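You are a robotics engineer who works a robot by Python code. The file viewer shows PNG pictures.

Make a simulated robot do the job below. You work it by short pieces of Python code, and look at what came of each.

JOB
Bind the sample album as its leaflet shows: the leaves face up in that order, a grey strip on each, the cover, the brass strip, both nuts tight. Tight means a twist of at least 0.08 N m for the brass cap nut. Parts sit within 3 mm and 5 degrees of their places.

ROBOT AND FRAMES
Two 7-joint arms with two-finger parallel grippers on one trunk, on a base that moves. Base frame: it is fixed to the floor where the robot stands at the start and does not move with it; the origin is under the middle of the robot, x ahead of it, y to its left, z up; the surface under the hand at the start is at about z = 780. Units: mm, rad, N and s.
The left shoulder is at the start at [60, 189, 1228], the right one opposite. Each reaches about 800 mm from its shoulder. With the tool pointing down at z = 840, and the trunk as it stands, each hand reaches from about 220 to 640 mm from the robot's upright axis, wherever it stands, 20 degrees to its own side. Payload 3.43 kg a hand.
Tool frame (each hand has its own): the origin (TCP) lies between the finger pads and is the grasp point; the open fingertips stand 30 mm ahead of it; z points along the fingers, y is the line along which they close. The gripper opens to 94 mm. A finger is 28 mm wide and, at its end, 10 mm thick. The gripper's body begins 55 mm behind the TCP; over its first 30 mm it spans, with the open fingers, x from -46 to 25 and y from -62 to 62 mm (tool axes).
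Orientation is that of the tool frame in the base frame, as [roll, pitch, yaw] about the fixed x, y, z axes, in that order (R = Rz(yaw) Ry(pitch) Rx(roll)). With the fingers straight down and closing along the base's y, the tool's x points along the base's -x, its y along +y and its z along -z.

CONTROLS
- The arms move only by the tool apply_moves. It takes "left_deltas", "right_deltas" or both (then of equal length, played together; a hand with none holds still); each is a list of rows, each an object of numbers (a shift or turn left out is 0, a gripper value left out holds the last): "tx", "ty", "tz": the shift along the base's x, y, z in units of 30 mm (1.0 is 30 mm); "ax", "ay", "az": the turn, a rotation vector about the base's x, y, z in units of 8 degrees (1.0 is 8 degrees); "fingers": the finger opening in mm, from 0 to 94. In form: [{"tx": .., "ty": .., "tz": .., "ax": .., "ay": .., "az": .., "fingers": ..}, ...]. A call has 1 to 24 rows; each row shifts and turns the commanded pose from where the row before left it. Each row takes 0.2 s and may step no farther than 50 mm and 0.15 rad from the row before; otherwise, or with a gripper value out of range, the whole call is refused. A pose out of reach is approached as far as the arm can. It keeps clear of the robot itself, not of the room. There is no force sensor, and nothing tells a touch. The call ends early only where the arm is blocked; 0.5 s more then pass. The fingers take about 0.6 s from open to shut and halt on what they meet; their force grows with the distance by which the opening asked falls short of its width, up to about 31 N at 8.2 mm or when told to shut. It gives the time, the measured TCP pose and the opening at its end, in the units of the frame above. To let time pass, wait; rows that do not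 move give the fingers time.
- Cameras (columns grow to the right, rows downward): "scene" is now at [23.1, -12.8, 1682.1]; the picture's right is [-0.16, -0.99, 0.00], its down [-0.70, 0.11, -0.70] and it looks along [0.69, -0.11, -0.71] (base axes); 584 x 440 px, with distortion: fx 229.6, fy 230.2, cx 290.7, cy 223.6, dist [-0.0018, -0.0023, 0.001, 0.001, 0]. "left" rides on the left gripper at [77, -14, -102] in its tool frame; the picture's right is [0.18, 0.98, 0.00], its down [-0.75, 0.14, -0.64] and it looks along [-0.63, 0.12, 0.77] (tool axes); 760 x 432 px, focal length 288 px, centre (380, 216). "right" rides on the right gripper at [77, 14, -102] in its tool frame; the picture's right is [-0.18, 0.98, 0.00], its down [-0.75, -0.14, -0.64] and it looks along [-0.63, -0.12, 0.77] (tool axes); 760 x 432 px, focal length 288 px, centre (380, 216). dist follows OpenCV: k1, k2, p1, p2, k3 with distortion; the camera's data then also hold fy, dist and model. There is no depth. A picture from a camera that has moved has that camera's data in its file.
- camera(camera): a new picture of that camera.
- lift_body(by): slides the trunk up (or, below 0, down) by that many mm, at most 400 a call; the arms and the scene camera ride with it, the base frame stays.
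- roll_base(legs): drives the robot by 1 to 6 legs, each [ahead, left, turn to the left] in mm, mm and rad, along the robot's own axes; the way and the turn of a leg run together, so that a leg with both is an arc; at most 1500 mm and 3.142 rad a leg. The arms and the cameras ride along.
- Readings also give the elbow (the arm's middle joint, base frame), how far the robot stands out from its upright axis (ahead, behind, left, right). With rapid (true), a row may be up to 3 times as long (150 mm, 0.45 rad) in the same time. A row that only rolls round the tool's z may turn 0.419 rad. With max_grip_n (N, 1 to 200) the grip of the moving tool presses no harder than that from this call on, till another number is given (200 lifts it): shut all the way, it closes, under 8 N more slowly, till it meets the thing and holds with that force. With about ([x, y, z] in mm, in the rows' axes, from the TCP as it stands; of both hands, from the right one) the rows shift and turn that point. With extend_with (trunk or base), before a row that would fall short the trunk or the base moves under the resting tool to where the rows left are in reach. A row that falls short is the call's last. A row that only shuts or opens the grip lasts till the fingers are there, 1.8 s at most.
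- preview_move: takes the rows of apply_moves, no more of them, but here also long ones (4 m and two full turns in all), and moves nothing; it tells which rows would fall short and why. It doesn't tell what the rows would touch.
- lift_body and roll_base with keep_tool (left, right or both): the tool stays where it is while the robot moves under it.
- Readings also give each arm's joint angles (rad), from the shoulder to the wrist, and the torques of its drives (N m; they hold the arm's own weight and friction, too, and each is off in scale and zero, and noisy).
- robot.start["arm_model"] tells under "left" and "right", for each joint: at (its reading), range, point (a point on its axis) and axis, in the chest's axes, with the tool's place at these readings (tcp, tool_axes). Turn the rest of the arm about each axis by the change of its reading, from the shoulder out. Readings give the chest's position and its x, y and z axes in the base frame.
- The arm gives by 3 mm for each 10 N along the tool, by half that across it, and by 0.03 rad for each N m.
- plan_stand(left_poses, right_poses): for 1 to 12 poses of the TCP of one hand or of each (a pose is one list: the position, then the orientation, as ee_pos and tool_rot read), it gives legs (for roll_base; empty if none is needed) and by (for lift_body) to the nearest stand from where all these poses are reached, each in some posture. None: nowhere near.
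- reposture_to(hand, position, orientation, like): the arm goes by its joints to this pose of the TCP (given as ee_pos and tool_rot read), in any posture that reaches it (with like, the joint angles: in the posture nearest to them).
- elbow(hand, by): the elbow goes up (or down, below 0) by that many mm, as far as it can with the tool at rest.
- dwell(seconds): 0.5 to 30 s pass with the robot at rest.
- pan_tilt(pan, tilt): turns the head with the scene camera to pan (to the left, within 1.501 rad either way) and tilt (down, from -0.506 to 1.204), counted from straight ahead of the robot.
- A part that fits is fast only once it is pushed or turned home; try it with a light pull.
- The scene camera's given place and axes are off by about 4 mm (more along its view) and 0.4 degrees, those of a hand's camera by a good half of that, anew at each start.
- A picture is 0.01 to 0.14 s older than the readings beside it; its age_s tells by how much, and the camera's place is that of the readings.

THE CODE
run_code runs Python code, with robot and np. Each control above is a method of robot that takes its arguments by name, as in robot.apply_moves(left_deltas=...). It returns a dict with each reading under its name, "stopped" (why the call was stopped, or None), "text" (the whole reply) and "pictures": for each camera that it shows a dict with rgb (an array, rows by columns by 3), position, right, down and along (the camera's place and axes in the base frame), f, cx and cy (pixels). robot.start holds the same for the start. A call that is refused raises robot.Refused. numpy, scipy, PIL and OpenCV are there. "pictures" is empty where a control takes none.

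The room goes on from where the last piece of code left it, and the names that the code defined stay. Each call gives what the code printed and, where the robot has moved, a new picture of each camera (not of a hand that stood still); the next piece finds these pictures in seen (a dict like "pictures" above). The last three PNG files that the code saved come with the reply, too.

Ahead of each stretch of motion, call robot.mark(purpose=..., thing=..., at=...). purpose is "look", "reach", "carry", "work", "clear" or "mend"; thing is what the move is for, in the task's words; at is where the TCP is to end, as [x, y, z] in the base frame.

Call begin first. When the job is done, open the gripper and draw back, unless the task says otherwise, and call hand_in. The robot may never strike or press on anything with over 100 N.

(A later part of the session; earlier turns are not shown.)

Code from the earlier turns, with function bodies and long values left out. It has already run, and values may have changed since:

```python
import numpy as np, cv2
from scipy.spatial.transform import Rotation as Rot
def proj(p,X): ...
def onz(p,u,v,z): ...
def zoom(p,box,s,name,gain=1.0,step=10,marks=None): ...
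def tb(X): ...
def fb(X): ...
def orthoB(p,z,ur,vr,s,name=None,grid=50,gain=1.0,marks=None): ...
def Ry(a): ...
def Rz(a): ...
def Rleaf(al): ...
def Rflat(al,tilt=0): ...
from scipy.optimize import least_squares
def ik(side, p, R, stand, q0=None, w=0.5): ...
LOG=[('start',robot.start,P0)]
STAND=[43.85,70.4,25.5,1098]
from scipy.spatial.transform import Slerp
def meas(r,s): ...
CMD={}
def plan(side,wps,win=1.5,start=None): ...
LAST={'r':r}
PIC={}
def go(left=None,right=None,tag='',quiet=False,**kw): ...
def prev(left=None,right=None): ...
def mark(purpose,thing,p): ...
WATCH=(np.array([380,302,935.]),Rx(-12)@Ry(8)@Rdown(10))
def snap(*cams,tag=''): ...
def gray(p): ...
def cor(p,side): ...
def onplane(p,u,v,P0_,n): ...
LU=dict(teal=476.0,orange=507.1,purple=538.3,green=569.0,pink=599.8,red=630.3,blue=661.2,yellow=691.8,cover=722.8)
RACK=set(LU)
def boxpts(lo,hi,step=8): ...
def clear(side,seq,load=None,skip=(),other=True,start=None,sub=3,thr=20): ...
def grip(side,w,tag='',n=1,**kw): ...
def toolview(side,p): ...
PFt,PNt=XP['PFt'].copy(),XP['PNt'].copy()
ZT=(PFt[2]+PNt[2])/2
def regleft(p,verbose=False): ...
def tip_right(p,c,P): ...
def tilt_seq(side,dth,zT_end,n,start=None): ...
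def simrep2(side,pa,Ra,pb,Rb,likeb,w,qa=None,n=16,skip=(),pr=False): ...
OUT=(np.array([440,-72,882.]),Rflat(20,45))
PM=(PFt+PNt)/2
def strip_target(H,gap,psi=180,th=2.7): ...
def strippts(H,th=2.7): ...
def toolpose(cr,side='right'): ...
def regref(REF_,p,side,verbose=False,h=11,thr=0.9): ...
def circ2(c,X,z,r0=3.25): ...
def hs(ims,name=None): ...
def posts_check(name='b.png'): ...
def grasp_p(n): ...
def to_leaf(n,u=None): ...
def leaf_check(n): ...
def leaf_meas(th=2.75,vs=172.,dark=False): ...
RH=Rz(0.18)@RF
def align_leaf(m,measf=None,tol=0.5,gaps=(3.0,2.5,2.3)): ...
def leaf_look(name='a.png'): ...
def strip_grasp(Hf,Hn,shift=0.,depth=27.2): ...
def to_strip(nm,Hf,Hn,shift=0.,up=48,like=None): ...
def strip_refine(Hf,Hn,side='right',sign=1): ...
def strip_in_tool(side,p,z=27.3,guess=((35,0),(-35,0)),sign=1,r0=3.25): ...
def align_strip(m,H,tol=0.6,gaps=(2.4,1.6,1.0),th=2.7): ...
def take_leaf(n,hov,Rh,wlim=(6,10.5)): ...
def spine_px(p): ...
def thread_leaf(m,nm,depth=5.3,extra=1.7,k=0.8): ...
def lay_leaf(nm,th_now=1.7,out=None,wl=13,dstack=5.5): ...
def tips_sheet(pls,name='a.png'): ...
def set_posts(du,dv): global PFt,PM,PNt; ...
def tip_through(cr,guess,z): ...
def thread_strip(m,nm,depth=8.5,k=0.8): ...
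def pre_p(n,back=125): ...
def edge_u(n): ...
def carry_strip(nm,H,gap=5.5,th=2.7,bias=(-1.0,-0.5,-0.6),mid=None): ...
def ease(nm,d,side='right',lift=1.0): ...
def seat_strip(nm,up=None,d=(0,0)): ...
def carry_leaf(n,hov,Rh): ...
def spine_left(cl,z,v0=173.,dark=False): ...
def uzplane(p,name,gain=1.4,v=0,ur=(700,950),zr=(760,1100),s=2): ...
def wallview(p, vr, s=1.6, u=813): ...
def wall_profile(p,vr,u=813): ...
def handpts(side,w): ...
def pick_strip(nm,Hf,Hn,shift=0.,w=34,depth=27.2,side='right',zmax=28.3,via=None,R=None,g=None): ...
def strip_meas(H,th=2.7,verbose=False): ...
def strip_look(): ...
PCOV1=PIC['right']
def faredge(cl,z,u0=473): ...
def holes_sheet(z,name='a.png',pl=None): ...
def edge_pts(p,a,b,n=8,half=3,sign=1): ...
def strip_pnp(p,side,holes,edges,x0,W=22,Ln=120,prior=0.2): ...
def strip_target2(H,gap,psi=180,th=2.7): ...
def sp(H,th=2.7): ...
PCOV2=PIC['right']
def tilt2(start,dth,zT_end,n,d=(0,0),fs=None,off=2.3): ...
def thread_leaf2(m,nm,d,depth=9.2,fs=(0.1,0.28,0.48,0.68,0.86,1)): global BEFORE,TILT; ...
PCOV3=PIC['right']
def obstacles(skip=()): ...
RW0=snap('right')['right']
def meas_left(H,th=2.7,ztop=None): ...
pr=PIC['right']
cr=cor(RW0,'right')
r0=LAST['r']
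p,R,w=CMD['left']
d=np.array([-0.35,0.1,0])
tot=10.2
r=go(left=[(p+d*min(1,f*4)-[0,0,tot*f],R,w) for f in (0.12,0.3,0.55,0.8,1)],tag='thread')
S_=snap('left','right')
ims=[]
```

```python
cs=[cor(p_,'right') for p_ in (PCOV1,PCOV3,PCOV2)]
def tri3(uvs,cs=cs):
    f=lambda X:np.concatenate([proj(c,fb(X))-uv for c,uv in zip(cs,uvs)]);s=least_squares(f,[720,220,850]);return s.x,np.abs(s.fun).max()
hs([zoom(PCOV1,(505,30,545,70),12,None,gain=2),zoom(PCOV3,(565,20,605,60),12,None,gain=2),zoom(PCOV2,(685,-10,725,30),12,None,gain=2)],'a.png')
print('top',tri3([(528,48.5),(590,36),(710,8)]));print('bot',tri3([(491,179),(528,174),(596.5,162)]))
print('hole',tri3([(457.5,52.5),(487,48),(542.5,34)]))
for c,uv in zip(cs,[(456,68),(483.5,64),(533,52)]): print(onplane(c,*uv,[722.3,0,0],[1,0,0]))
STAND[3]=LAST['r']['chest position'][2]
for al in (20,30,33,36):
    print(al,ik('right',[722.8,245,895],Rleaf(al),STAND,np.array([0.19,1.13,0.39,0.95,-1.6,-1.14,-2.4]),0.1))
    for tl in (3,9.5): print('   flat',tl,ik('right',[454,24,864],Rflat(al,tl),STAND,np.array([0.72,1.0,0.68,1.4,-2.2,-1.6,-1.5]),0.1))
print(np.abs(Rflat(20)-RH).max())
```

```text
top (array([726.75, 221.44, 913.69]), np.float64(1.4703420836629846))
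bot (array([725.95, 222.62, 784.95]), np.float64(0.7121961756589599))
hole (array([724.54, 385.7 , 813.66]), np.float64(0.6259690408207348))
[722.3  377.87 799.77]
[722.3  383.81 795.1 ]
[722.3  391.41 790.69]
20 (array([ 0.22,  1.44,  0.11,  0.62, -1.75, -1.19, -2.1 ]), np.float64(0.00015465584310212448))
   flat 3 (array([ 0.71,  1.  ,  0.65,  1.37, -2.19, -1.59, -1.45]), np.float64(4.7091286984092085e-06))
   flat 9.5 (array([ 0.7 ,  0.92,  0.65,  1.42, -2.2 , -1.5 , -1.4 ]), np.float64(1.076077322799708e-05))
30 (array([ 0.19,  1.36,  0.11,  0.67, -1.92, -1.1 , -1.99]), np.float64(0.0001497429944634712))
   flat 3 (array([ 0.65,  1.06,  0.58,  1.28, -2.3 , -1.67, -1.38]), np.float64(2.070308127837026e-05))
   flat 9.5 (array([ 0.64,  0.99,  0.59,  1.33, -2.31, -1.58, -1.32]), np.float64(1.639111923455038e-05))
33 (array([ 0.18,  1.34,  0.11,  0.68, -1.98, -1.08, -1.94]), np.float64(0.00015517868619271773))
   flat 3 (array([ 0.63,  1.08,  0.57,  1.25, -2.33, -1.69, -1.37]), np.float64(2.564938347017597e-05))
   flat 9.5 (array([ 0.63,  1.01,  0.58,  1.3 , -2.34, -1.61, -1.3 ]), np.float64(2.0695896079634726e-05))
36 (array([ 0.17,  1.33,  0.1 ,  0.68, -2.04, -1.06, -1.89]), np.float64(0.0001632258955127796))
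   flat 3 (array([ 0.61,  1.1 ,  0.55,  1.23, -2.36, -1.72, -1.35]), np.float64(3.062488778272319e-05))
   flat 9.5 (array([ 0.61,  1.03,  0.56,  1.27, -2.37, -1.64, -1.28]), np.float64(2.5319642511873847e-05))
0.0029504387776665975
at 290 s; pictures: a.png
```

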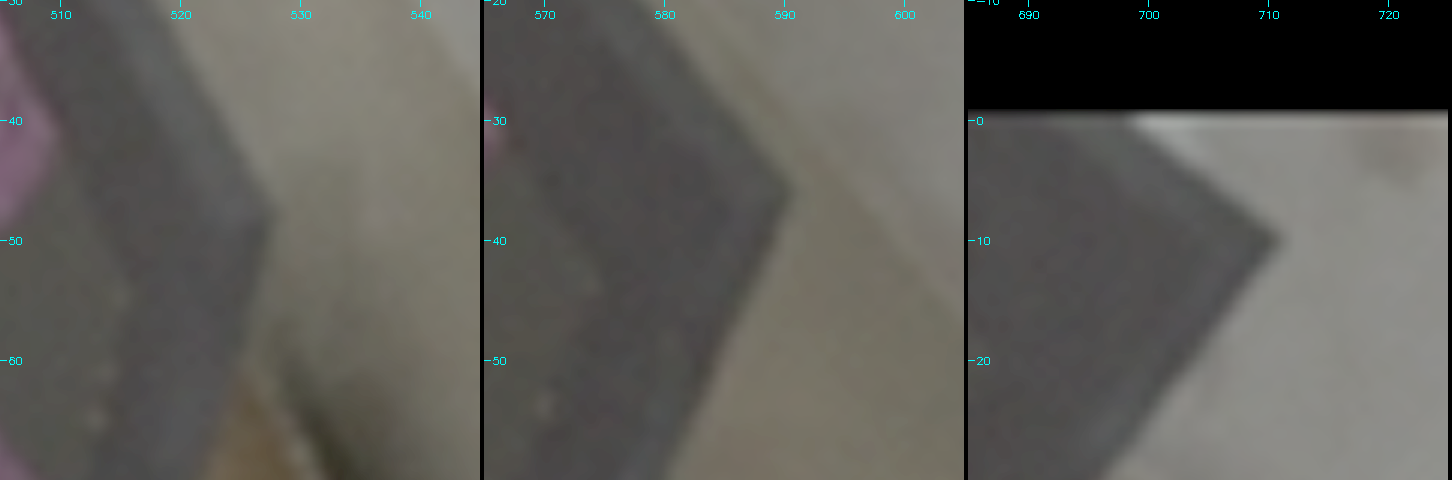

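```python
LU['cover']=724.3
p,R,w=CMD['left'];pd=p+[0,0.4,-3.0]
mark('carry','grey strip 8 (down the posts)',pd);r=go(left=plan('left',[(pd,R,0,3)],win=1.0),tag='seat');print(r['left_joint torques'])
RC=Rleaf(36);gC=np.array([723.4,245.,894.]);pC=gC-RC[:,2]*85
sl=[(pd,R,30)]+plan('left',[(np.r_[pd[:2],897],R,30,20),(WATCH[0],WATCH[1],40,26)],start=(pd,R,30))
sr=plan('right',[([560,10,925],Slerp([0,1],Rot.from_matrix([CMD['right'][1],RC]))(0.6).as_matrix(),18,40),([715,130,965],RC,18,40),(pC,RC,18,22)])
ol=clear('left',sl,thr=15);o=clear('right',sr,thr=30)
t=prev(left=sl,right=sr);assert 'every row' in t
mark('reach','cover',pC);go(left=sl,right=sr,tag='pre cover',max_grip_n=200)
S_=snap('left','right',tag='grey strip 8 placed');pr=S_['right'];c=cor(pr,'right')
top=np.array([724.3,220.5,913]);mk=[proj(c,fb(top+d)) for d in ([0,0,0],[0,40,0],[0,0,-40],[0,0,-126],[0,100,0])]
zoom(pr,(300,0,440,230),4,'a.png',gain=1.8,marks=mk);zoom(S_['left'],(120,0,320,220),3,'c.png',gain=1.1)
tips_sheet([l[2]['left'] for l in LOG if 'left' in l[2] and 'placed' in l[0]][-3:],'b.png')
```

```text
seat left rows 3 at [422.18 160.38 864.6 ] err [ 0.12 -1.45  0.2 ] rot err deg [0.26 0.11 0.28] w 21.0 q [-0.7, 0.817, 0.003, 1.813, -0.009, 0.51, 0.262] chest z 1098.0 t 290.8
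[-0.81, -14.78, -8.02, -2.28, -0.02, 0.02, -0.04]
clear 10 {('hand', 'postF'): (11.4, 2), ('hand', 'stack'): (0.3, 0)}
clear 16 {('hand', 'cover'): (15.9, 15), ('hand', 'sill'): (29.6, 15), ('hand', 'frame'): (7.7, 15)}
16 rows: every row is in reach
pre cover left rows 16 at [379.6  302.16 935.6 ] err [-0.4   0.16  0.6 ] rot err deg [ 0.2  -0.09 -0.  ] w 40.1 q [-0.25, 0.621, -0.007, 1.913, 0.244, 0.805, -0.223] chest z 1098.7 t 294.4
pre cover right rows 16 at [724.7  175.37 942.6 ] err [ 1.3  -0.86 -1.36] rot err deg [0.14 0.12 0.3 ] w 18.1 q [0.291, 1.066, 0.314, 0.723, -2.077, -1.159, -1.946] chest z 1098.7 t 294.4
at 294 s; pictures: scene, right, left, a.png, c.png, b.png
```

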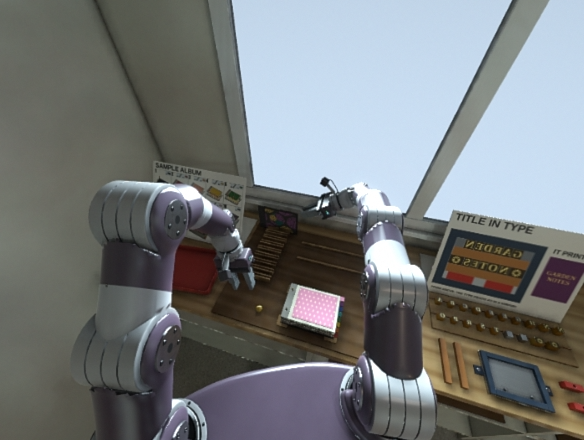

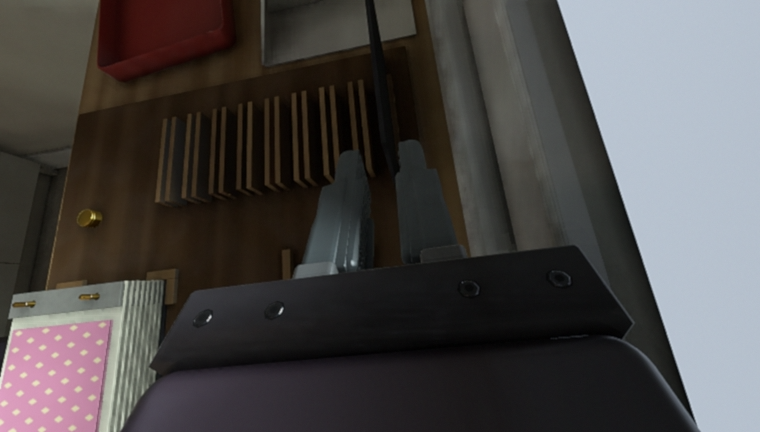

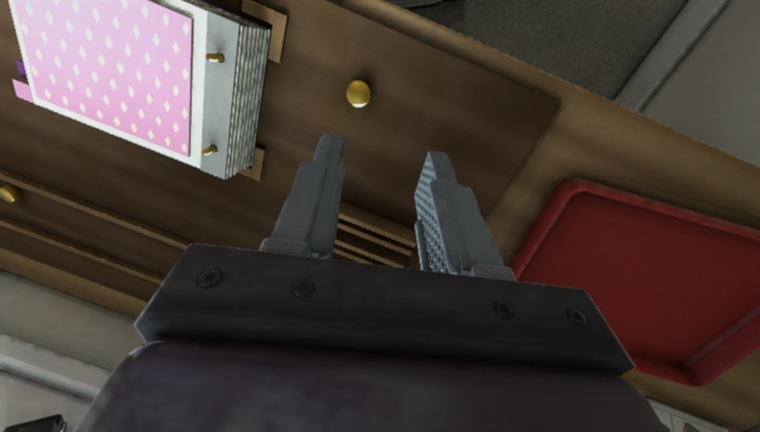

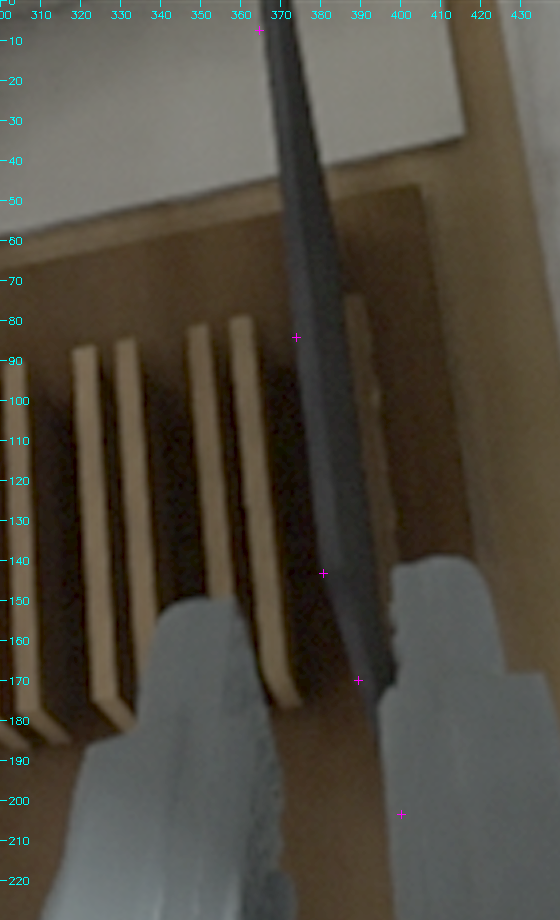

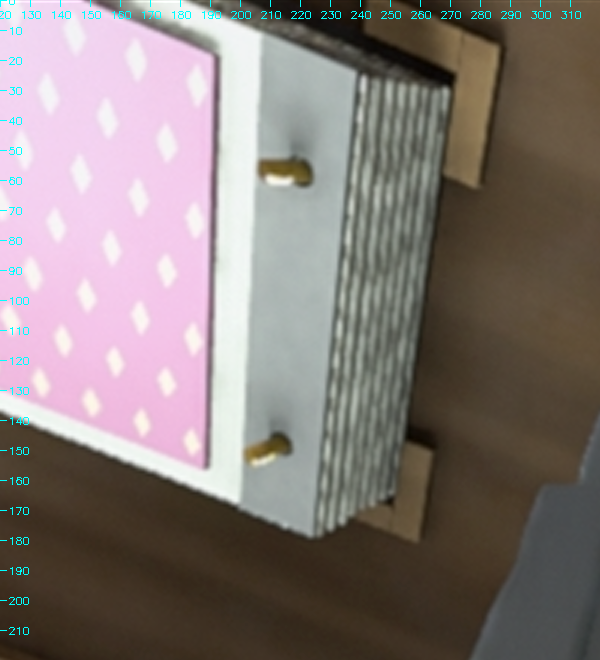

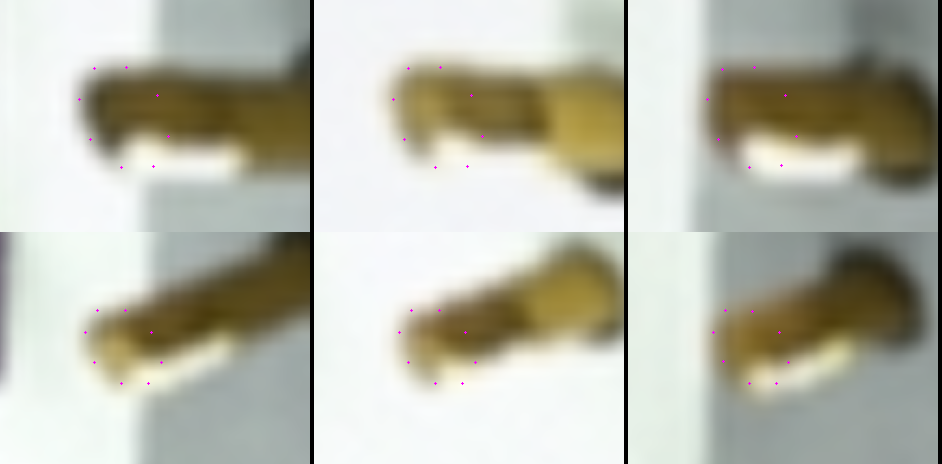

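```python
gC=np.array([724.4,245.,894.])
s1=plan('right',[(gC-RC[:,2]*55,RC,18,22),(gC,RC,18,14)]);o1=clear('right',s1,skip=('cover',),thr=15)
covp=(boxpts([722.5,219.5,786.5],[726.3,396,913.5],5)-gC)@RC
hovC=np.array([450.3,23.6,863.6]);RhC=Rflat(36,3.3)
def RrollC(a): return Ry(a)@RC
wp=[([723.5,243,921],RC,0,13),([690,170,932],RrollC(8),0,36,0.145),([580,60,935],RrollC(45),0,42,0.145),([hovC[0]+8,hovC[1],hovC[2]+22],Ry(-5)@RhC,0,40,0.145),(hovC,RhC,0,8)]
sv=CMD['right'];CMD['right']=[gC,RC,0];s2=plan('right',wp);o=clear('right',s2,covp,skip=('cover',),thr=25);CMD['right']=sv
t=prev(right=s1+s2)
```

```text
clear 7 {('hand', 'sill'): (5.1, 6), ('hand', 'frame'): (6.7, 2)}
clear 19 {('hand', 'stack'): (14.0, 18), ('hand', 'rails'): (18.3, 18), ('hand', 'sill'): (6.5, 0), ('hand', 'frame'): (6.8, 0), ('load', 'board'): (2.4, 0), ('load', 'bench'): (7.9, 0), ('load', 'postF'): (7.6, 18), ('load', 'postN'): (7.6, 18), ('load', 'stack'): (19.0, 18), ('load', 'rails'): (14.8, 3), ('load', 'comb'): (0.0, 0)}
26 rows: every row is in reach
at 294 s; pictures: scene
```

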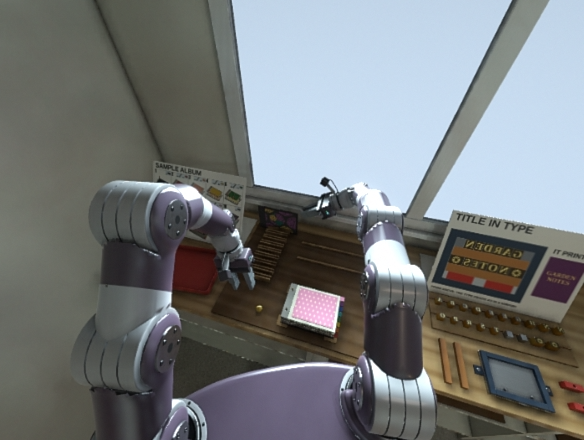

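```python
wp=[([724,238,922],RC,0,13),([722,205,932],RC,0,26),([685,140,936],RrollC(10),0,38,0.145),([580,55,935],RrollC(46),0,42,0.145),([hovC[0]+8,hovC[1],hovC[2]+22],Ry(-5)@RhC,0,40,0.145),(hovC,RhC,0,8)]
sv=CMD['right'];CMD['right']=[gC,RC,0];s2=plan('right',wp);o=clear('right',s2,covp,skip=('cover',),thr=25);CMD['right']=sv
for p_,R_,_ in s2[:7]:
    W=covp@R_.T+p_;lo=W[W[:,2]<W[:,2].min()+3];print(p_,lo.mean(0)[[0,2]],W[:,1].max())
assert 'every row' in prev(right=s1+s2)
mark('reach','cover',gC);r=go(right=s1,tag='at cover');print(r['right_joint torques'])
r=grip('right',0,'close');print(r['right_joint torques']);pr=snap('right')['right'];zoom(pr,(280,0,500,290),3,'b.png',gain=1.8)
```

```text
clear 19 {('hand', 'stack'): (14.0, 18), ('hand', 'rails'): (18.3, 18), ('hand', 'sill'): (6.6, 0), ('hand', 'frame'): (6.8, 0), ('load', 'board'): (2.5, 0), ('load', 'bench'): (8.0, 0), ('load', 'postF'): (7.6, 18), ('load', 'postN'): (7.6, 18), ('load', 'stack'): (19.0, 18), ('load', 'rails'): (17.4, 3), ('load', 'comb'): (0.0, 0)}
[724.34 243.88 898.46] [724.34 790.96] 394.88408891137743
[724.17 241.06 909.75] [724.17 802.25] 392.0614902754496
[723.7  233.05 921.22] [723.7  813.72] 384.0535988242283
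[720.95 211.76 929.26] [720.12 821.76] 362.7608370185096
[708.79 181.91 933.39] [702.09 826.1 ] 332.9127422917785
[689.6  150.29 935.23] [672.92 829.03] 301.2889543796407
[667.38 125.78 935.83] [637.67 832.51] 276.78386198779816
26 rows: every row is in reach
at cover right rows 7 at [726.52 247.04 895.7 ] err [2.12 2.04 1.7 ] rot err deg [0.26 0.12 0.24] w 18.1 q [0.169, 1.297, 0.215, 0.559, -2.053, -1.079, -1.859] chest z 1098.7 t 296.2
[0.38, -19.78, -11.23, -4.97, 0.92, -0.11, -0.05]
close right rows 1 at [726.75 247.26 895.3 ] err [2.35 2.26 1.3 ] rot err deg [0.14 0.15 0.11] w 6.5 q [0.168, 1.299, 0.213, 0.559, -2.053, -1.077, -1.857] chest z 1098.7 t 296.8
[-0.42, -18.55, -11.21, -5.39, 0.95, -0.33, -0.03]
at 297 s; pictures: scene, right, b.png
```

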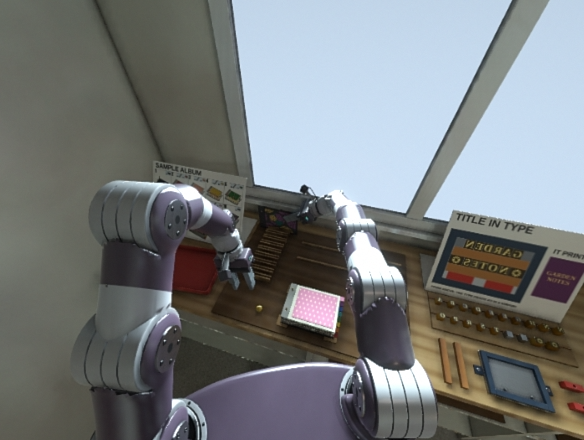

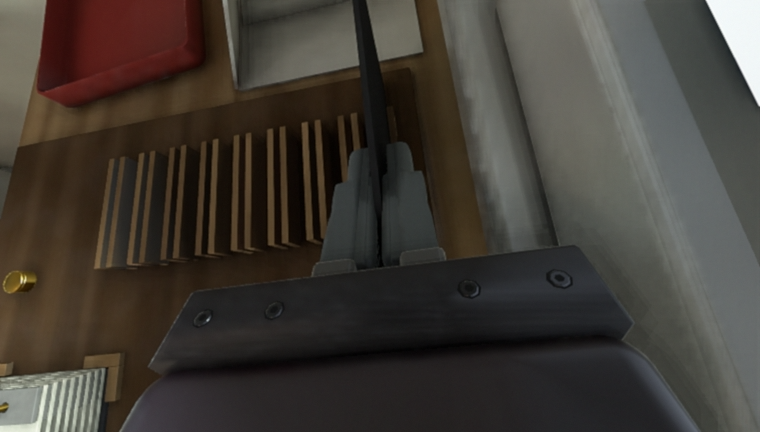

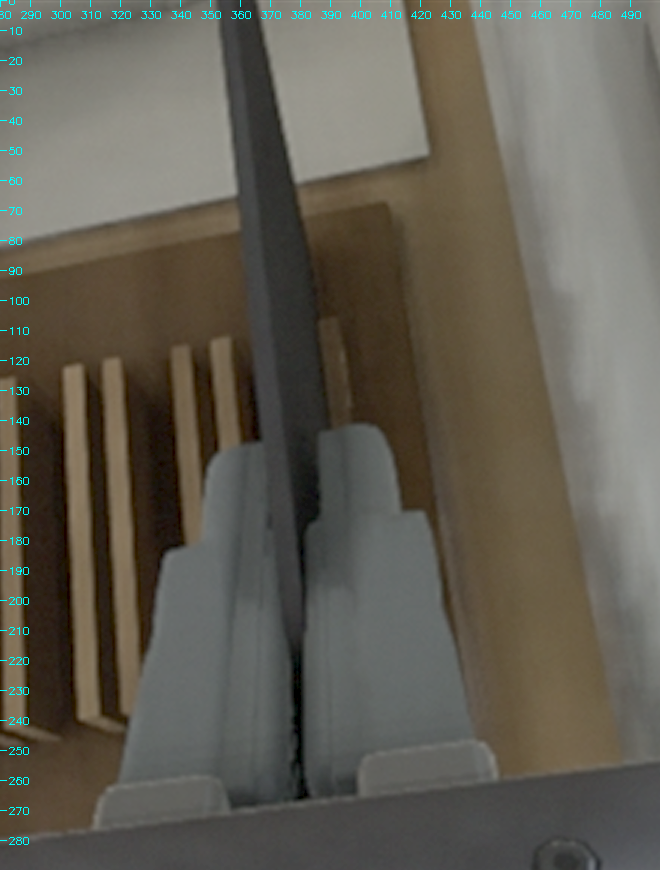

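```python
hovC=np.array([451.0,25.0,863.6]);RhC=Rflat(36,3.5)
wp[-2]=([hovC[0]+8,hovC[1],hovC[2]+22],Ry(-5)@RhC,0,40,0.145);wp[-1]=(hovC,RhC,0,8)
s2=plan('right',wp);assert 'every row' in prev(right=s2)
mark('carry','cover',hovC);r=go(right=s2,tag='hover');RACK.discard('cover');print(r['right_joint torques'])
S_=snap('left','right');cl=regleft(S_['left'],True)
hs([zoom(S_['left'],(170,20,260,190),5,None,gain=2.0,marks=[proj(cl,fb(P+[0,0,8])) for P in (PNt,PFt)]),zoom(S_['right'],(330,0,450,170),5,None,gain=1.5)],'a.png')
```

```text
19 rows: every row is in reach
hover right rows 19 at [451.85  24.07 862.9 ] err [ 0.85 -0.93 -0.7 ] rot err deg [-0.11  0.07  0.04] w 6.5 q [0.611, 1.07, 0.586, 1.222, -2.358, -1.709, -1.349] chest z 1098.8 t 301.1
[-0.26, -13.81, -7.47, -1.57, 0.22, -1.29, 0.03]
[286.  16.] [ 0.4  -0.15] 0.984
[279.  62.] [ 0.85 -0.32] 0.949
[258. 181.] [ 0.96 -0.32] 0.983
[263. 150.] [1.37 0.22] 0.879
[558. 103.] [ 0.61 -1.02] 0.996
[570. 182.] [ 0.36 -0.41] 0.962
[697. 385.] [ 0.57 -1.52] 0.995
[358.  94.] [ 0.77 -0.57] 0.98
reg 7 [-0.26 -0.31  0.54] [-0.03 -0.14 -0.11] 0.5800265953088228
at 301 s; pictures: scene, right, a.png
```

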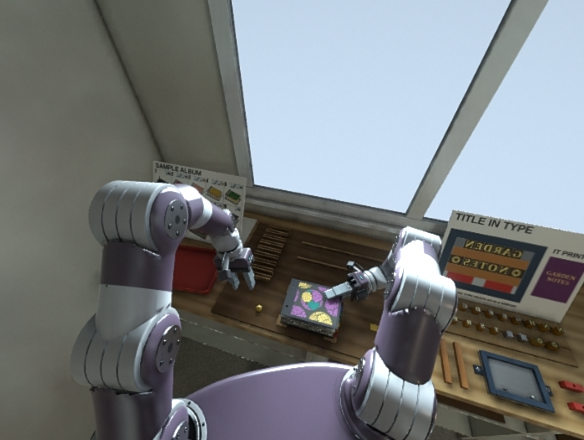

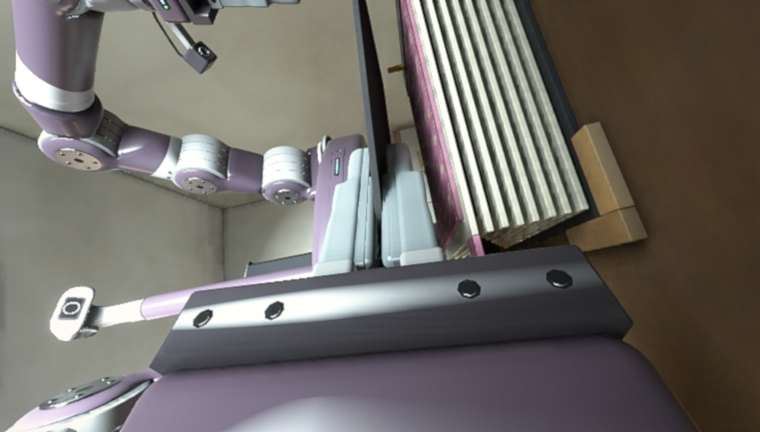

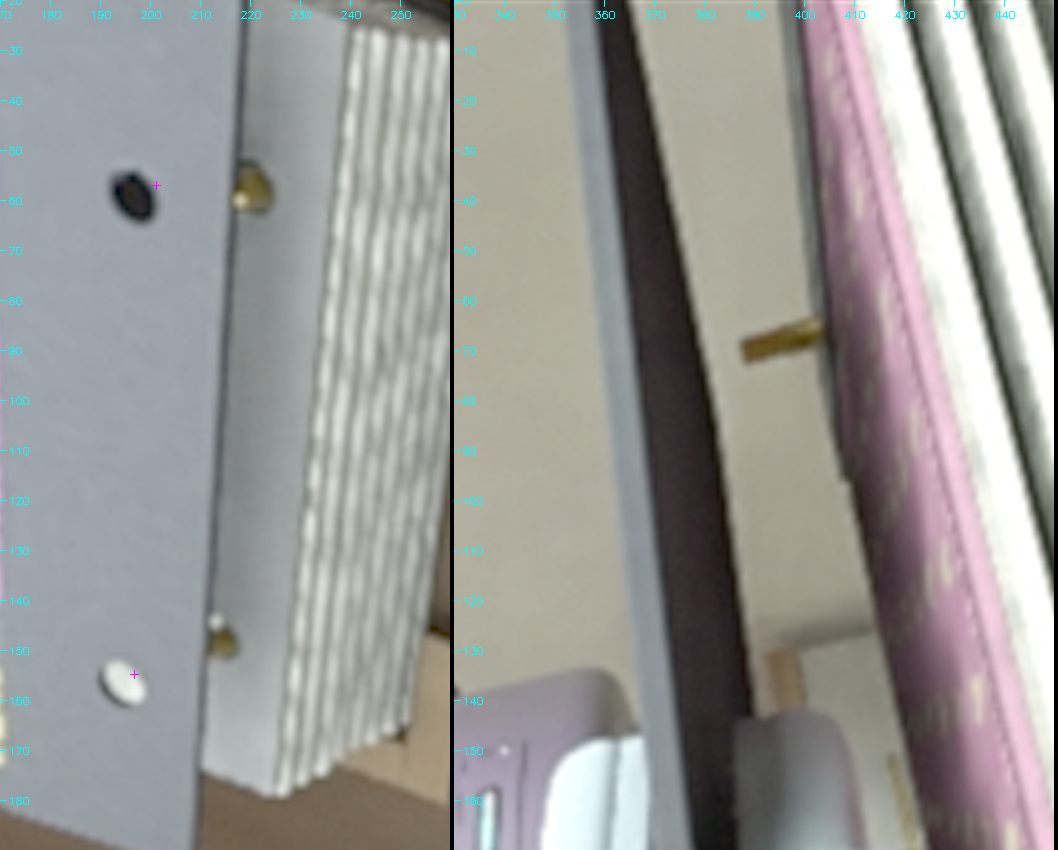

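```python
def cover_edge_px(pr):
    e=edge_pts(pr,(364.5,0),(389,135),n=10,half=4);return e
def cover_meas(tilt,th=3.1,vs=None):
    S_=snap('left','right');pl,pr=S_['left'],S_['right'];cl=regleft(pl);cr=cor(pr,'right')
    tip=tip_right(pr,cr,PNt);tz=onplane(cr,*tip,PNt,[0,1,0]);e=cover_edge_px(pr);vs=vs or 172.5
    for it in range(3):
        X=np.array([onplane(cr,x,y,[0,vs,0],[0,1,0]) for x,y in e]);k=np.polyfit(X[:,0],X[:,2],1)
        gap=np.array([np.polyval(k,P[0])-tz[2] for P in (PNt,PFt)])+12*np.sin(np.radians(tilt))
        H=[];info=[]
        for P,gp,sg in zip((PNt,PFt),gap,(1,-1)):
            z=ZT+gp+th;uv=proj(cl,fb([P[0],P[1],z]));g=gray(pl);x,y=np.round(uv).astype(int);W=cv2.GaussianBlur(g,(0,0),2)[y-7:y+8,x-8:x+6];D=np.abs(W-np.median(g[y-12:y+13,x-14:x+10]));kk=np.unravel_index(D.argmax(),D.shape)
            Y,rad,er,n=circ2(cl,tb(onz(cl,x-8+kk[1],y-7+kk[0],z)),z);H.append(Y);info.append((round(float(rad),2),round(float(er),2),n))
        H=np.array(H);sp=spine_left(cl,H[:,2].mean()-12*np.sin(np.radians(tilt)),v0=H[:,1].mean()+12,dark=True);vs=sp[0]
    off=H-[PNt,PFt];o=tb(cl['position']);H2=o+(H-o)*70/np.linalg.norm(H[0]-H[1]);yaw=np.degrees((off[1,1]-off[0,1])/70)
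    print('edge u',X[[0,-1],0],'tip',tz-PNt,'gap',gap,'by spacing',round(H2[:,2].mean()-ZT-th,2),'off near',off[0,:2],'far',off[1,:2],'yaw',round(yaw,2),'spine',np.round(sp,2),info)
    im=[]
    for P,h in zip((PNt,PFt),H):
        mm=proj(cl,fb([P[0],P[1],h[2]]));im.append(zoom(pl,(mm[0]-16,mm[1]-12,mm[0]+24,mm[1]+12),10,None,step=0,gain=1.5,marks=[mm,proj(cl,fb(h))])[:238,:398])
    hs([np.vstack(im),zoom(pr,(345,10,445,140),3.7,None,step=0,marks=list(e)+[tip])],'a.png')
    return dict(gap=gap,off=off,yaw=yaw,H=H,e=e)
m=cover_meas(3.5)
```

```text
edge u [416.   282.69] tip [-1.94  0.    0.37] gap [6.96 5.05] by spacing 7.53 off near [ 2.03 -1.58] far [ 2.6  -2.01] yaw -0.35 spine [170.26   0.47   0.04] [(3.34, 0.09, 48), (3.88, 0.15, 48)]
at 301 s; pictures: a.png
```

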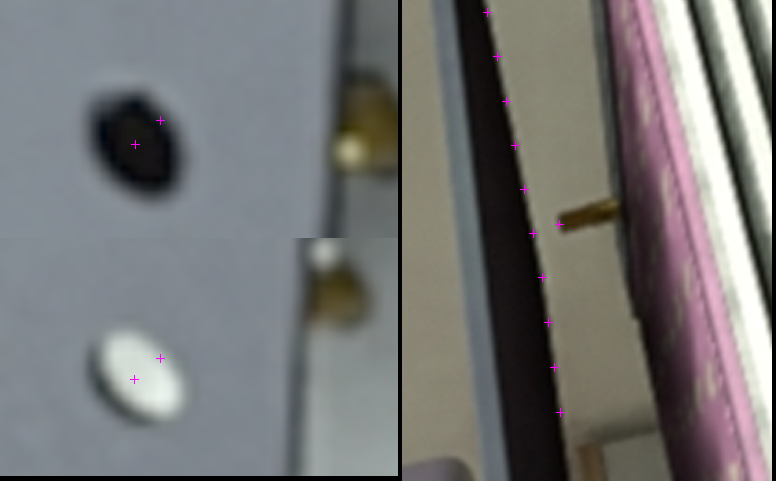

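```python
def cover_edge_px(pr):
    return edge_pts(pr,(363.3,-6),(379.8,80),n=12,half=4)
m=cover_meas(3.5)
tc=toolview('right',PIC['right']);pt,Rt=toolpose(cor(PIC['right'],'right'));print(pt,meas(LAST['r'],'right')[0])
# cover's far edge (top face) in the left picture, for the slope along v, and its rim in the hand
e=edge_pts(PIC['right'],(353,0),(366,125),n=8,half=3);cr=cor(PIC['right'],'right')
print(np.array([onplane(cr,x,y,[m['H'][:,0].mean()+63,0,0],[1,0,0]) for x,y in e]))
```

```text
edge u [423.58 360.5 ] tip [-1.94  0.    0.34] gap [6.7  6.19] by spacing 5.92 off near [ 2.09 -1.73] far [ 1.94 -1.18] yaw 0.45 spine [170.6    0.51   0.04] [(3.33, 0.09, 48), (3.9, 0.15, 48)]
[450.86  24.26 862.12] [451.85  24.07 862.9 ]
[[472.44 106.67 857.71]
 [472.44  98.83 858.18]
 [472.44  91.27 858.83]
 [472.44  83.89 859.28]
 [472.44  76.73 859.75]
 [472.44  69.77 860.12]
 [472.44  63.02 860.55]
 [472.44  56.46 860.99]]
at 301 s; pictures: a.png
```

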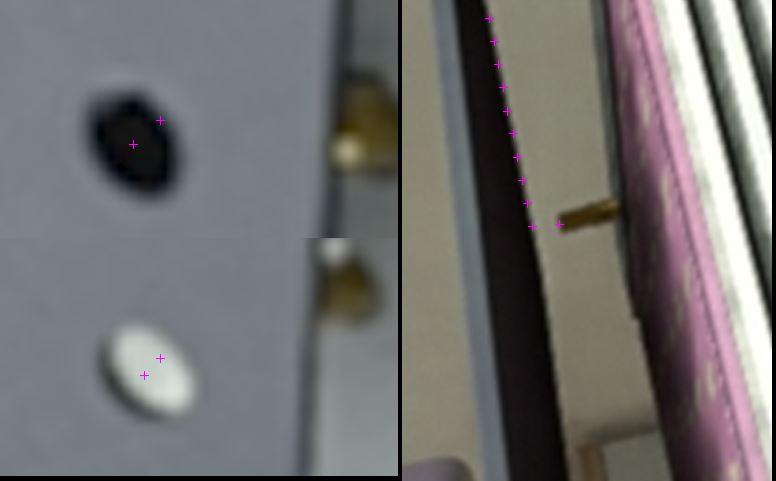

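```python
s=tilt2(CMD['right'],1.55,863.6,0,(-1.85,1.2),[0.5,1.0],off=1.5)
c_=np.array([PM[0],PM[1],0]);out=[]
for (p_,R_,w_),f in zip(s,(0.5,1)):
    Q=Rz(-0.25*f);c_[2]=p_[2];out.append((c_+Q@(p_-c_),Q@R_,w_))
mark('carry','cover',out[-1][0]);go(right=out);m=cover_meas(5.05)
```

```text
right rows 2 at [448.71  25.79 863.5 ] err [ 0.14 -0.55 -0.1 ] rot err deg [ 0.25 -0.23  0.11] w 6.5 q [0.607, 1.045, 0.597, 1.243, -2.358, -1.681, -1.344] chest z 1098.8 t 301.7
edge u [423.94 361.49] tip [ 0.04  0.   -0.22] gap [3.24 3.2 ] by spacing 3.64 off near [ 0.9  -0.75] far [ 1.09 -0.58] yaw 0.14 spine [171.51   0.27   0.02] [(3.35, 0.14, 48), (3.6, 0.19, 48)]
at 302 s; pictures: scene, a.png
```

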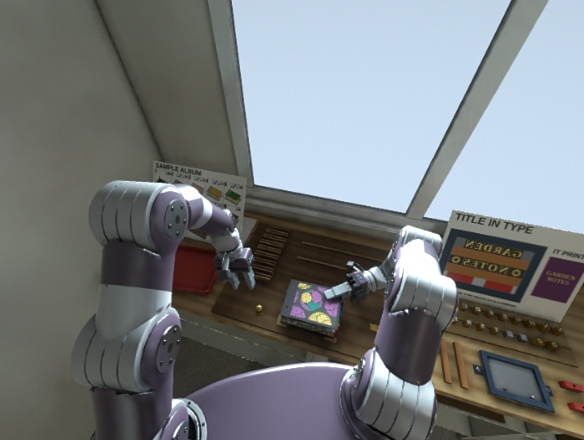

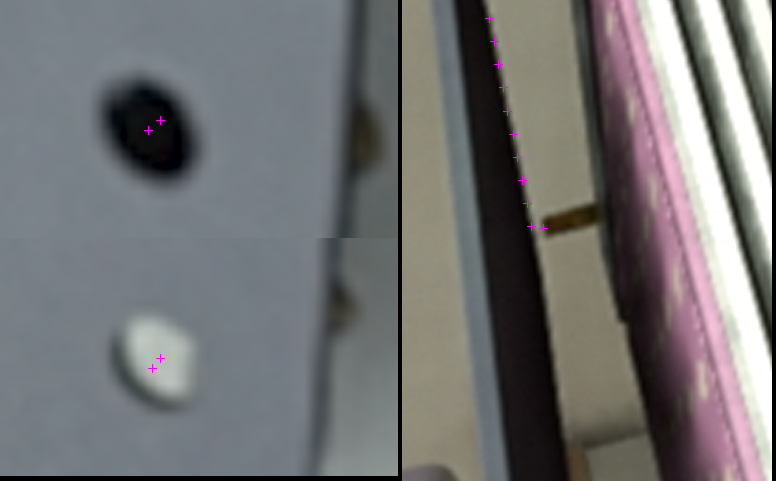

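```python
e0=m['e'].copy();r0=LAST['r']
dth=np.degrees((3.25+8.3)/136.5);s=tilt2(CMD['right'],dth,863.6,0,(-0.8,0.65),[0.1,0.28,0.48,0.68,0.86,1],off=1.5);TC=5.05+dth
mark('work','cover (thread onto the posts)',s[-1][0]);r=go(right=s,tag='thread');print(TC,np.array(r['right_joint torques'])-r0['right_joint torques'])
S_=snap('left','right');print('flex',(cover_edge_px(S_['right'])-e0)[:,0])
hs([zoom(S_['left'],(170,20,290,190),4.5,None,gain=1.7),zoom(S_['right'],(330,0,450,170),4.5,None,gain=1.5)],'a.png');cl=holes_sheet(ZT-8.3+3.1,'b.png')
```

```text
thread right rows 6 at [447.56  28.89 863.5 ] err [-0.21  0.3  -0.1 ] rot err deg [ 0.13  0.03 -0.11] w 6.5 q [0.602, 0.991, 0.609, 1.286, -2.365, -1.616, -1.292] chest z 1098.8 t 303.2
9.898104420337734 [-0.35  0.7  -0.2   0.08 -0.07 -0.07 -0.08]
flex [-0.58 -0.18 -0.37 -0.56 -0.3  -0.17 -0.3  -0.36 -0.22 -0.22 -0.37 -0.96]
at 303 s; pictures: scene, right, a.png, b.png
```

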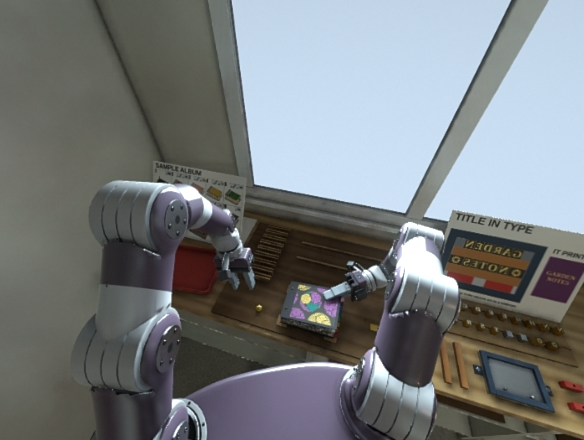

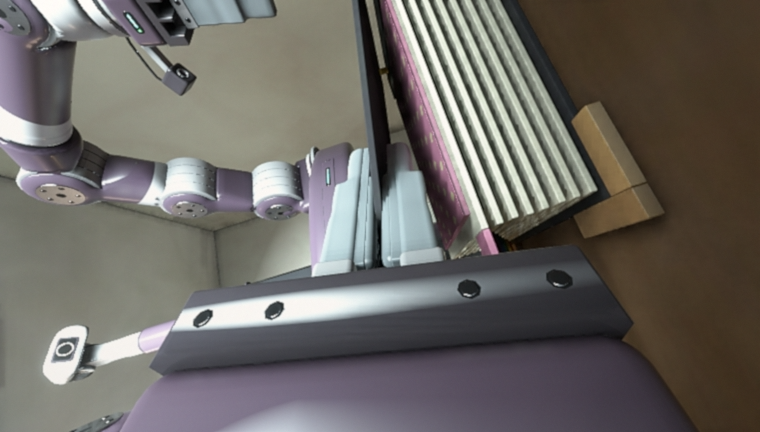

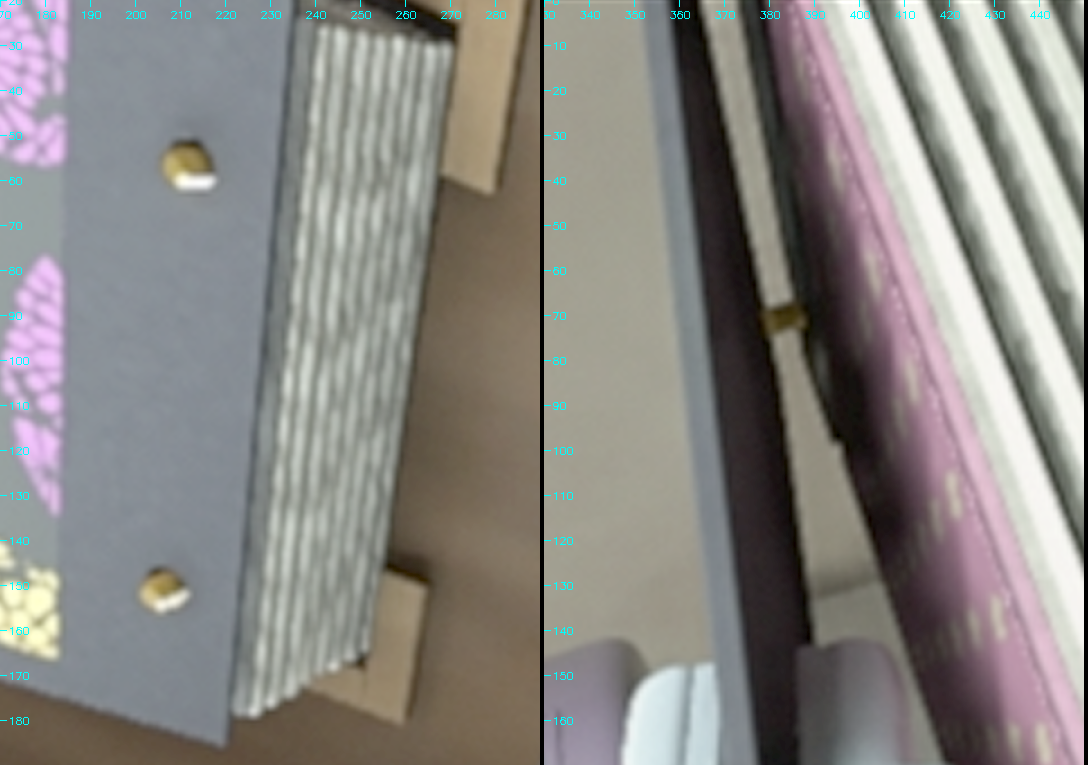

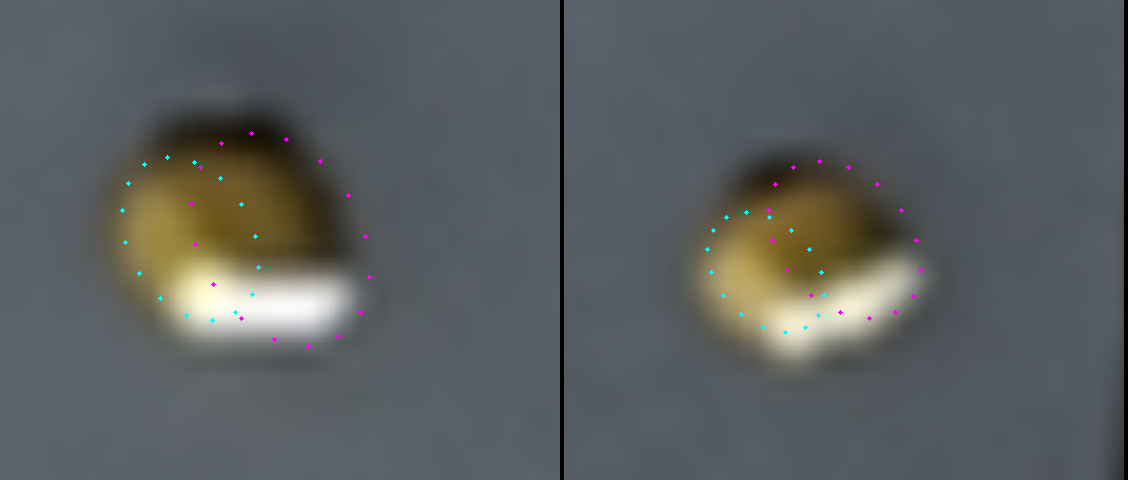

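```python
pr=PIC['right'];cr=cor(pr,'right')
e=cover_edge_px(pr);X=np.array([onplane(cr,x,y,[0,172.5,0],[0,1,0]) for x,y in e]);print('spine lower edge',X[[0,4,8]])
e2=edge_pts(pr,(374.5,0),(384,60),n=6,half=2.5);X2=np.array([onplane(cr,x,y,[0,171.4,0],[0,1,0]) for x,y in e2]);print('strip far edge',X2[[0,3,5]])
ph_=[l for l in LOG if 'right' in l[2] and abs(l[1]['time_s']-301.1)<0.1][0][2]['right'];ch=cor(ph_,'right')
e3=edge_pts(ph_,(395.5,0),(401.5,55),n=6,half=2.5);print('strip far edge (hover)',np.array([onplane(ch,x,y,[0,171.4,0],[0,1,0]) for x,y in e3])[[0,3,5]],'tip',onplane(ch,*tip_right(ph_,ch,PNt),PNt,[0,1,0]))
pl8=[l for l in LOG if l[0]=='grey strip 8 placed'][0][2]['left'];c8=regleft(pl8)
for zz in (831,832,833,834):
    e=edge_pts(pl8,(206.5,15),(200.5,165),n=8,half=2);a=np.mean([tb(onz(c8,x,y,zz))[1] for x,y in e]);print(zz,'strip right edge v',round(a,2),'(expect 149.45)')
print(spine_left(regleft(PIC['left']),838.3,dark=True))
```

```text
spine lower edge [[422.79 172.5  837.4 ]
 [403.86 172.5  837.37]
 [380.95 172.5  837.54]]
strip far edge [[419.11 171.4  832.44]
 [396.37 171.4  832.55]
 [378.11 171.4  832.65]]
strip far edge (hover) [[414.74 171.4  831.82]
 [393.54 171.4  832.23]
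 [376.67 171.4  832.05]] tip [370.5  160.62 845.91]
831 strip right edge v 148.06 (expect 149.45)
832 strip right edge v 148.75 (expect 149.45)
833 strip right edge v 149.44 (expect 149.45)
834 strip right edge v 150.12 (expect 149.45)
(np.float64(170.8402743649062), np.float64(0.05308723835372975), np.float64(0.042308433911699694))
at 303 s; pictures: none, as the robot has not moved
```

```python
s=tilt2(CMD['right'],-1.15,857.6,0,(0.3,0.1),[0.33,0.67,1],off=1.5);TC-=1.15
mark('work','cover (thread onto the posts)',s[-1][0]);r=go(right=s,tag='thread');print(TC,np.array(r['right_joint torques'])-r0['right_joint torques'])
S_=snap('left','right');print('flex',(cover_edge_px(S_['right'])-e0)[:,0])
hs([zoom(S_['left'],(170,20,290,190),4.5,None,gain=1.7),zoom(S_['right'],(330,0,470,270),2.85,None,gain=1.5)],'a.png')
cl=regleft(PIC['left']);print([round(spine_left(cl,zz,dark=True)[0],2) for zz in (837,838,839,840)])
```

```text
thread right rows 3 at [448.33  27.27 859.  ] err [ 0.27 -0.96  1.4 ] rot err deg [ 0.05  0.01 -0.14] w 6.5 q [0.602, 1.021, 0.606, 1.262, -2.361, -1.625, -1.306] chest z 1098.8 t 304.1
8.748104420337734 [-0.14  0.01 -0.09  0.26  0.06  0.07 -0.09]
flex [ 0.44  0.56  0.12  0.03 -0.17  0.73  0.63  0.65  0.7   0.8   0.44 -0.08]
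[np.float64(172.85), np.float64(173.43), np.float64(174.01), np.float64(174.61)]
at 304 s; pictures: scene, right, a.png
```

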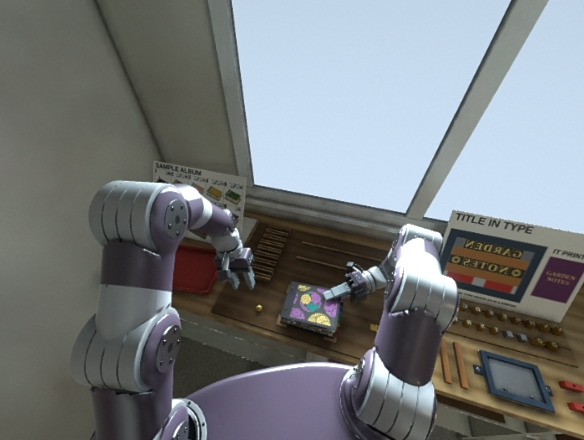

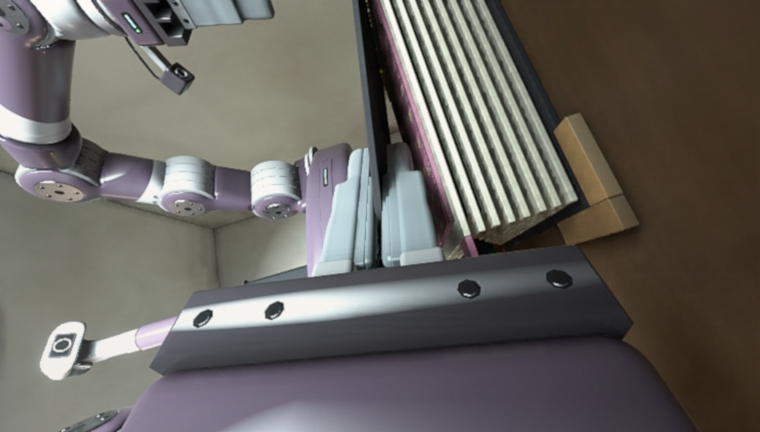

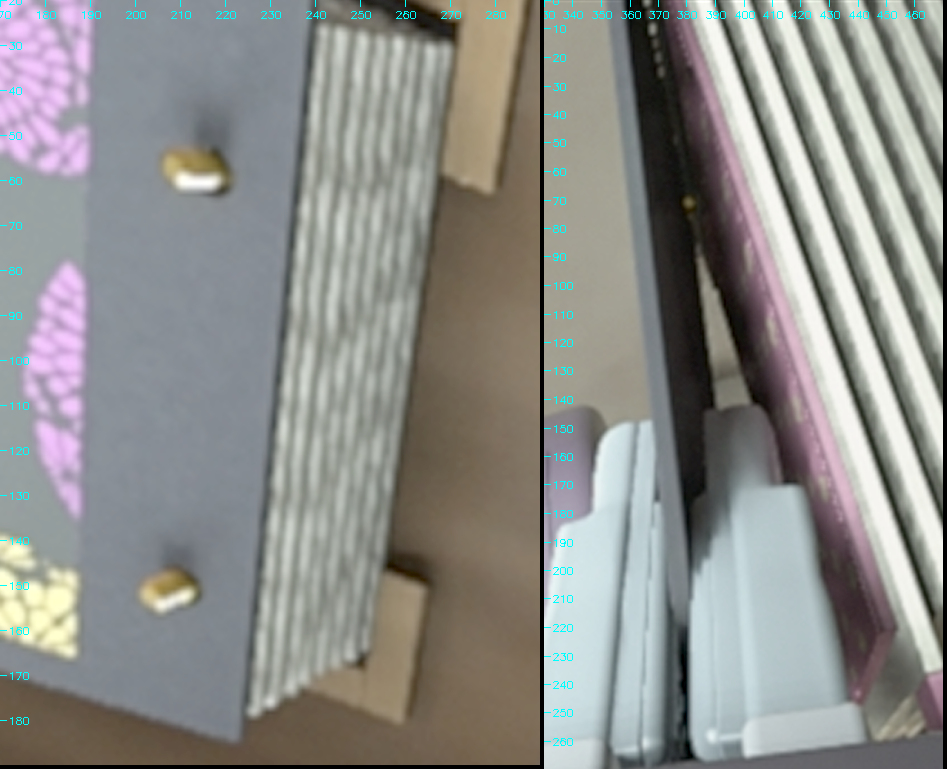

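```python
p,R,_=CMD['right']
s=[(p+[0,0,0.6],R,13.5)]+plan('right',[(p+[0,-76,1],R,14,20),(OUT[0],OUT[1],32,30)],start=(p+[0,0,0.6],R,13.5))
o=clear('right',s,thr=15);assert 'every row' in prev(right=s)
mark('clear','cover',OUT[0]);go(right=s,tag='out')
S_=snap('left','right',tag='cover placed');zoom(S_['left'],(0,0,320,220),3.5,'a.png',gain=1.6)
tips_sheet([l[2]['left'] for l in LOG if 'left' in l[2] and 'placed' in l[0]][-3:],'b.png')
cr=cor(S_['right'],'right');orthoB(cr,788.3,(370,460),(-250,-80),5,'c.png',grid=10,gain=1.2)
```

```text
clear 12 {('hand', 'stack'): (0.7, 0), ('hand', 'leafletR'): (11.7, 7)}
12 rows: every row is in reach
out right rows 12 at [439.3  -71.32 882.9 ] err [-0.7   0.68  0.9 ] rot err deg [ 0.07  0.18 -0.02] w 31.9 q [0.826, 0.499, 0.689, 1.627, -2.56, -1.107, -1.004] chest z 1098.8 t 307.4
at 307 s; pictures: scene, right, a.png, b.png, c.png
```

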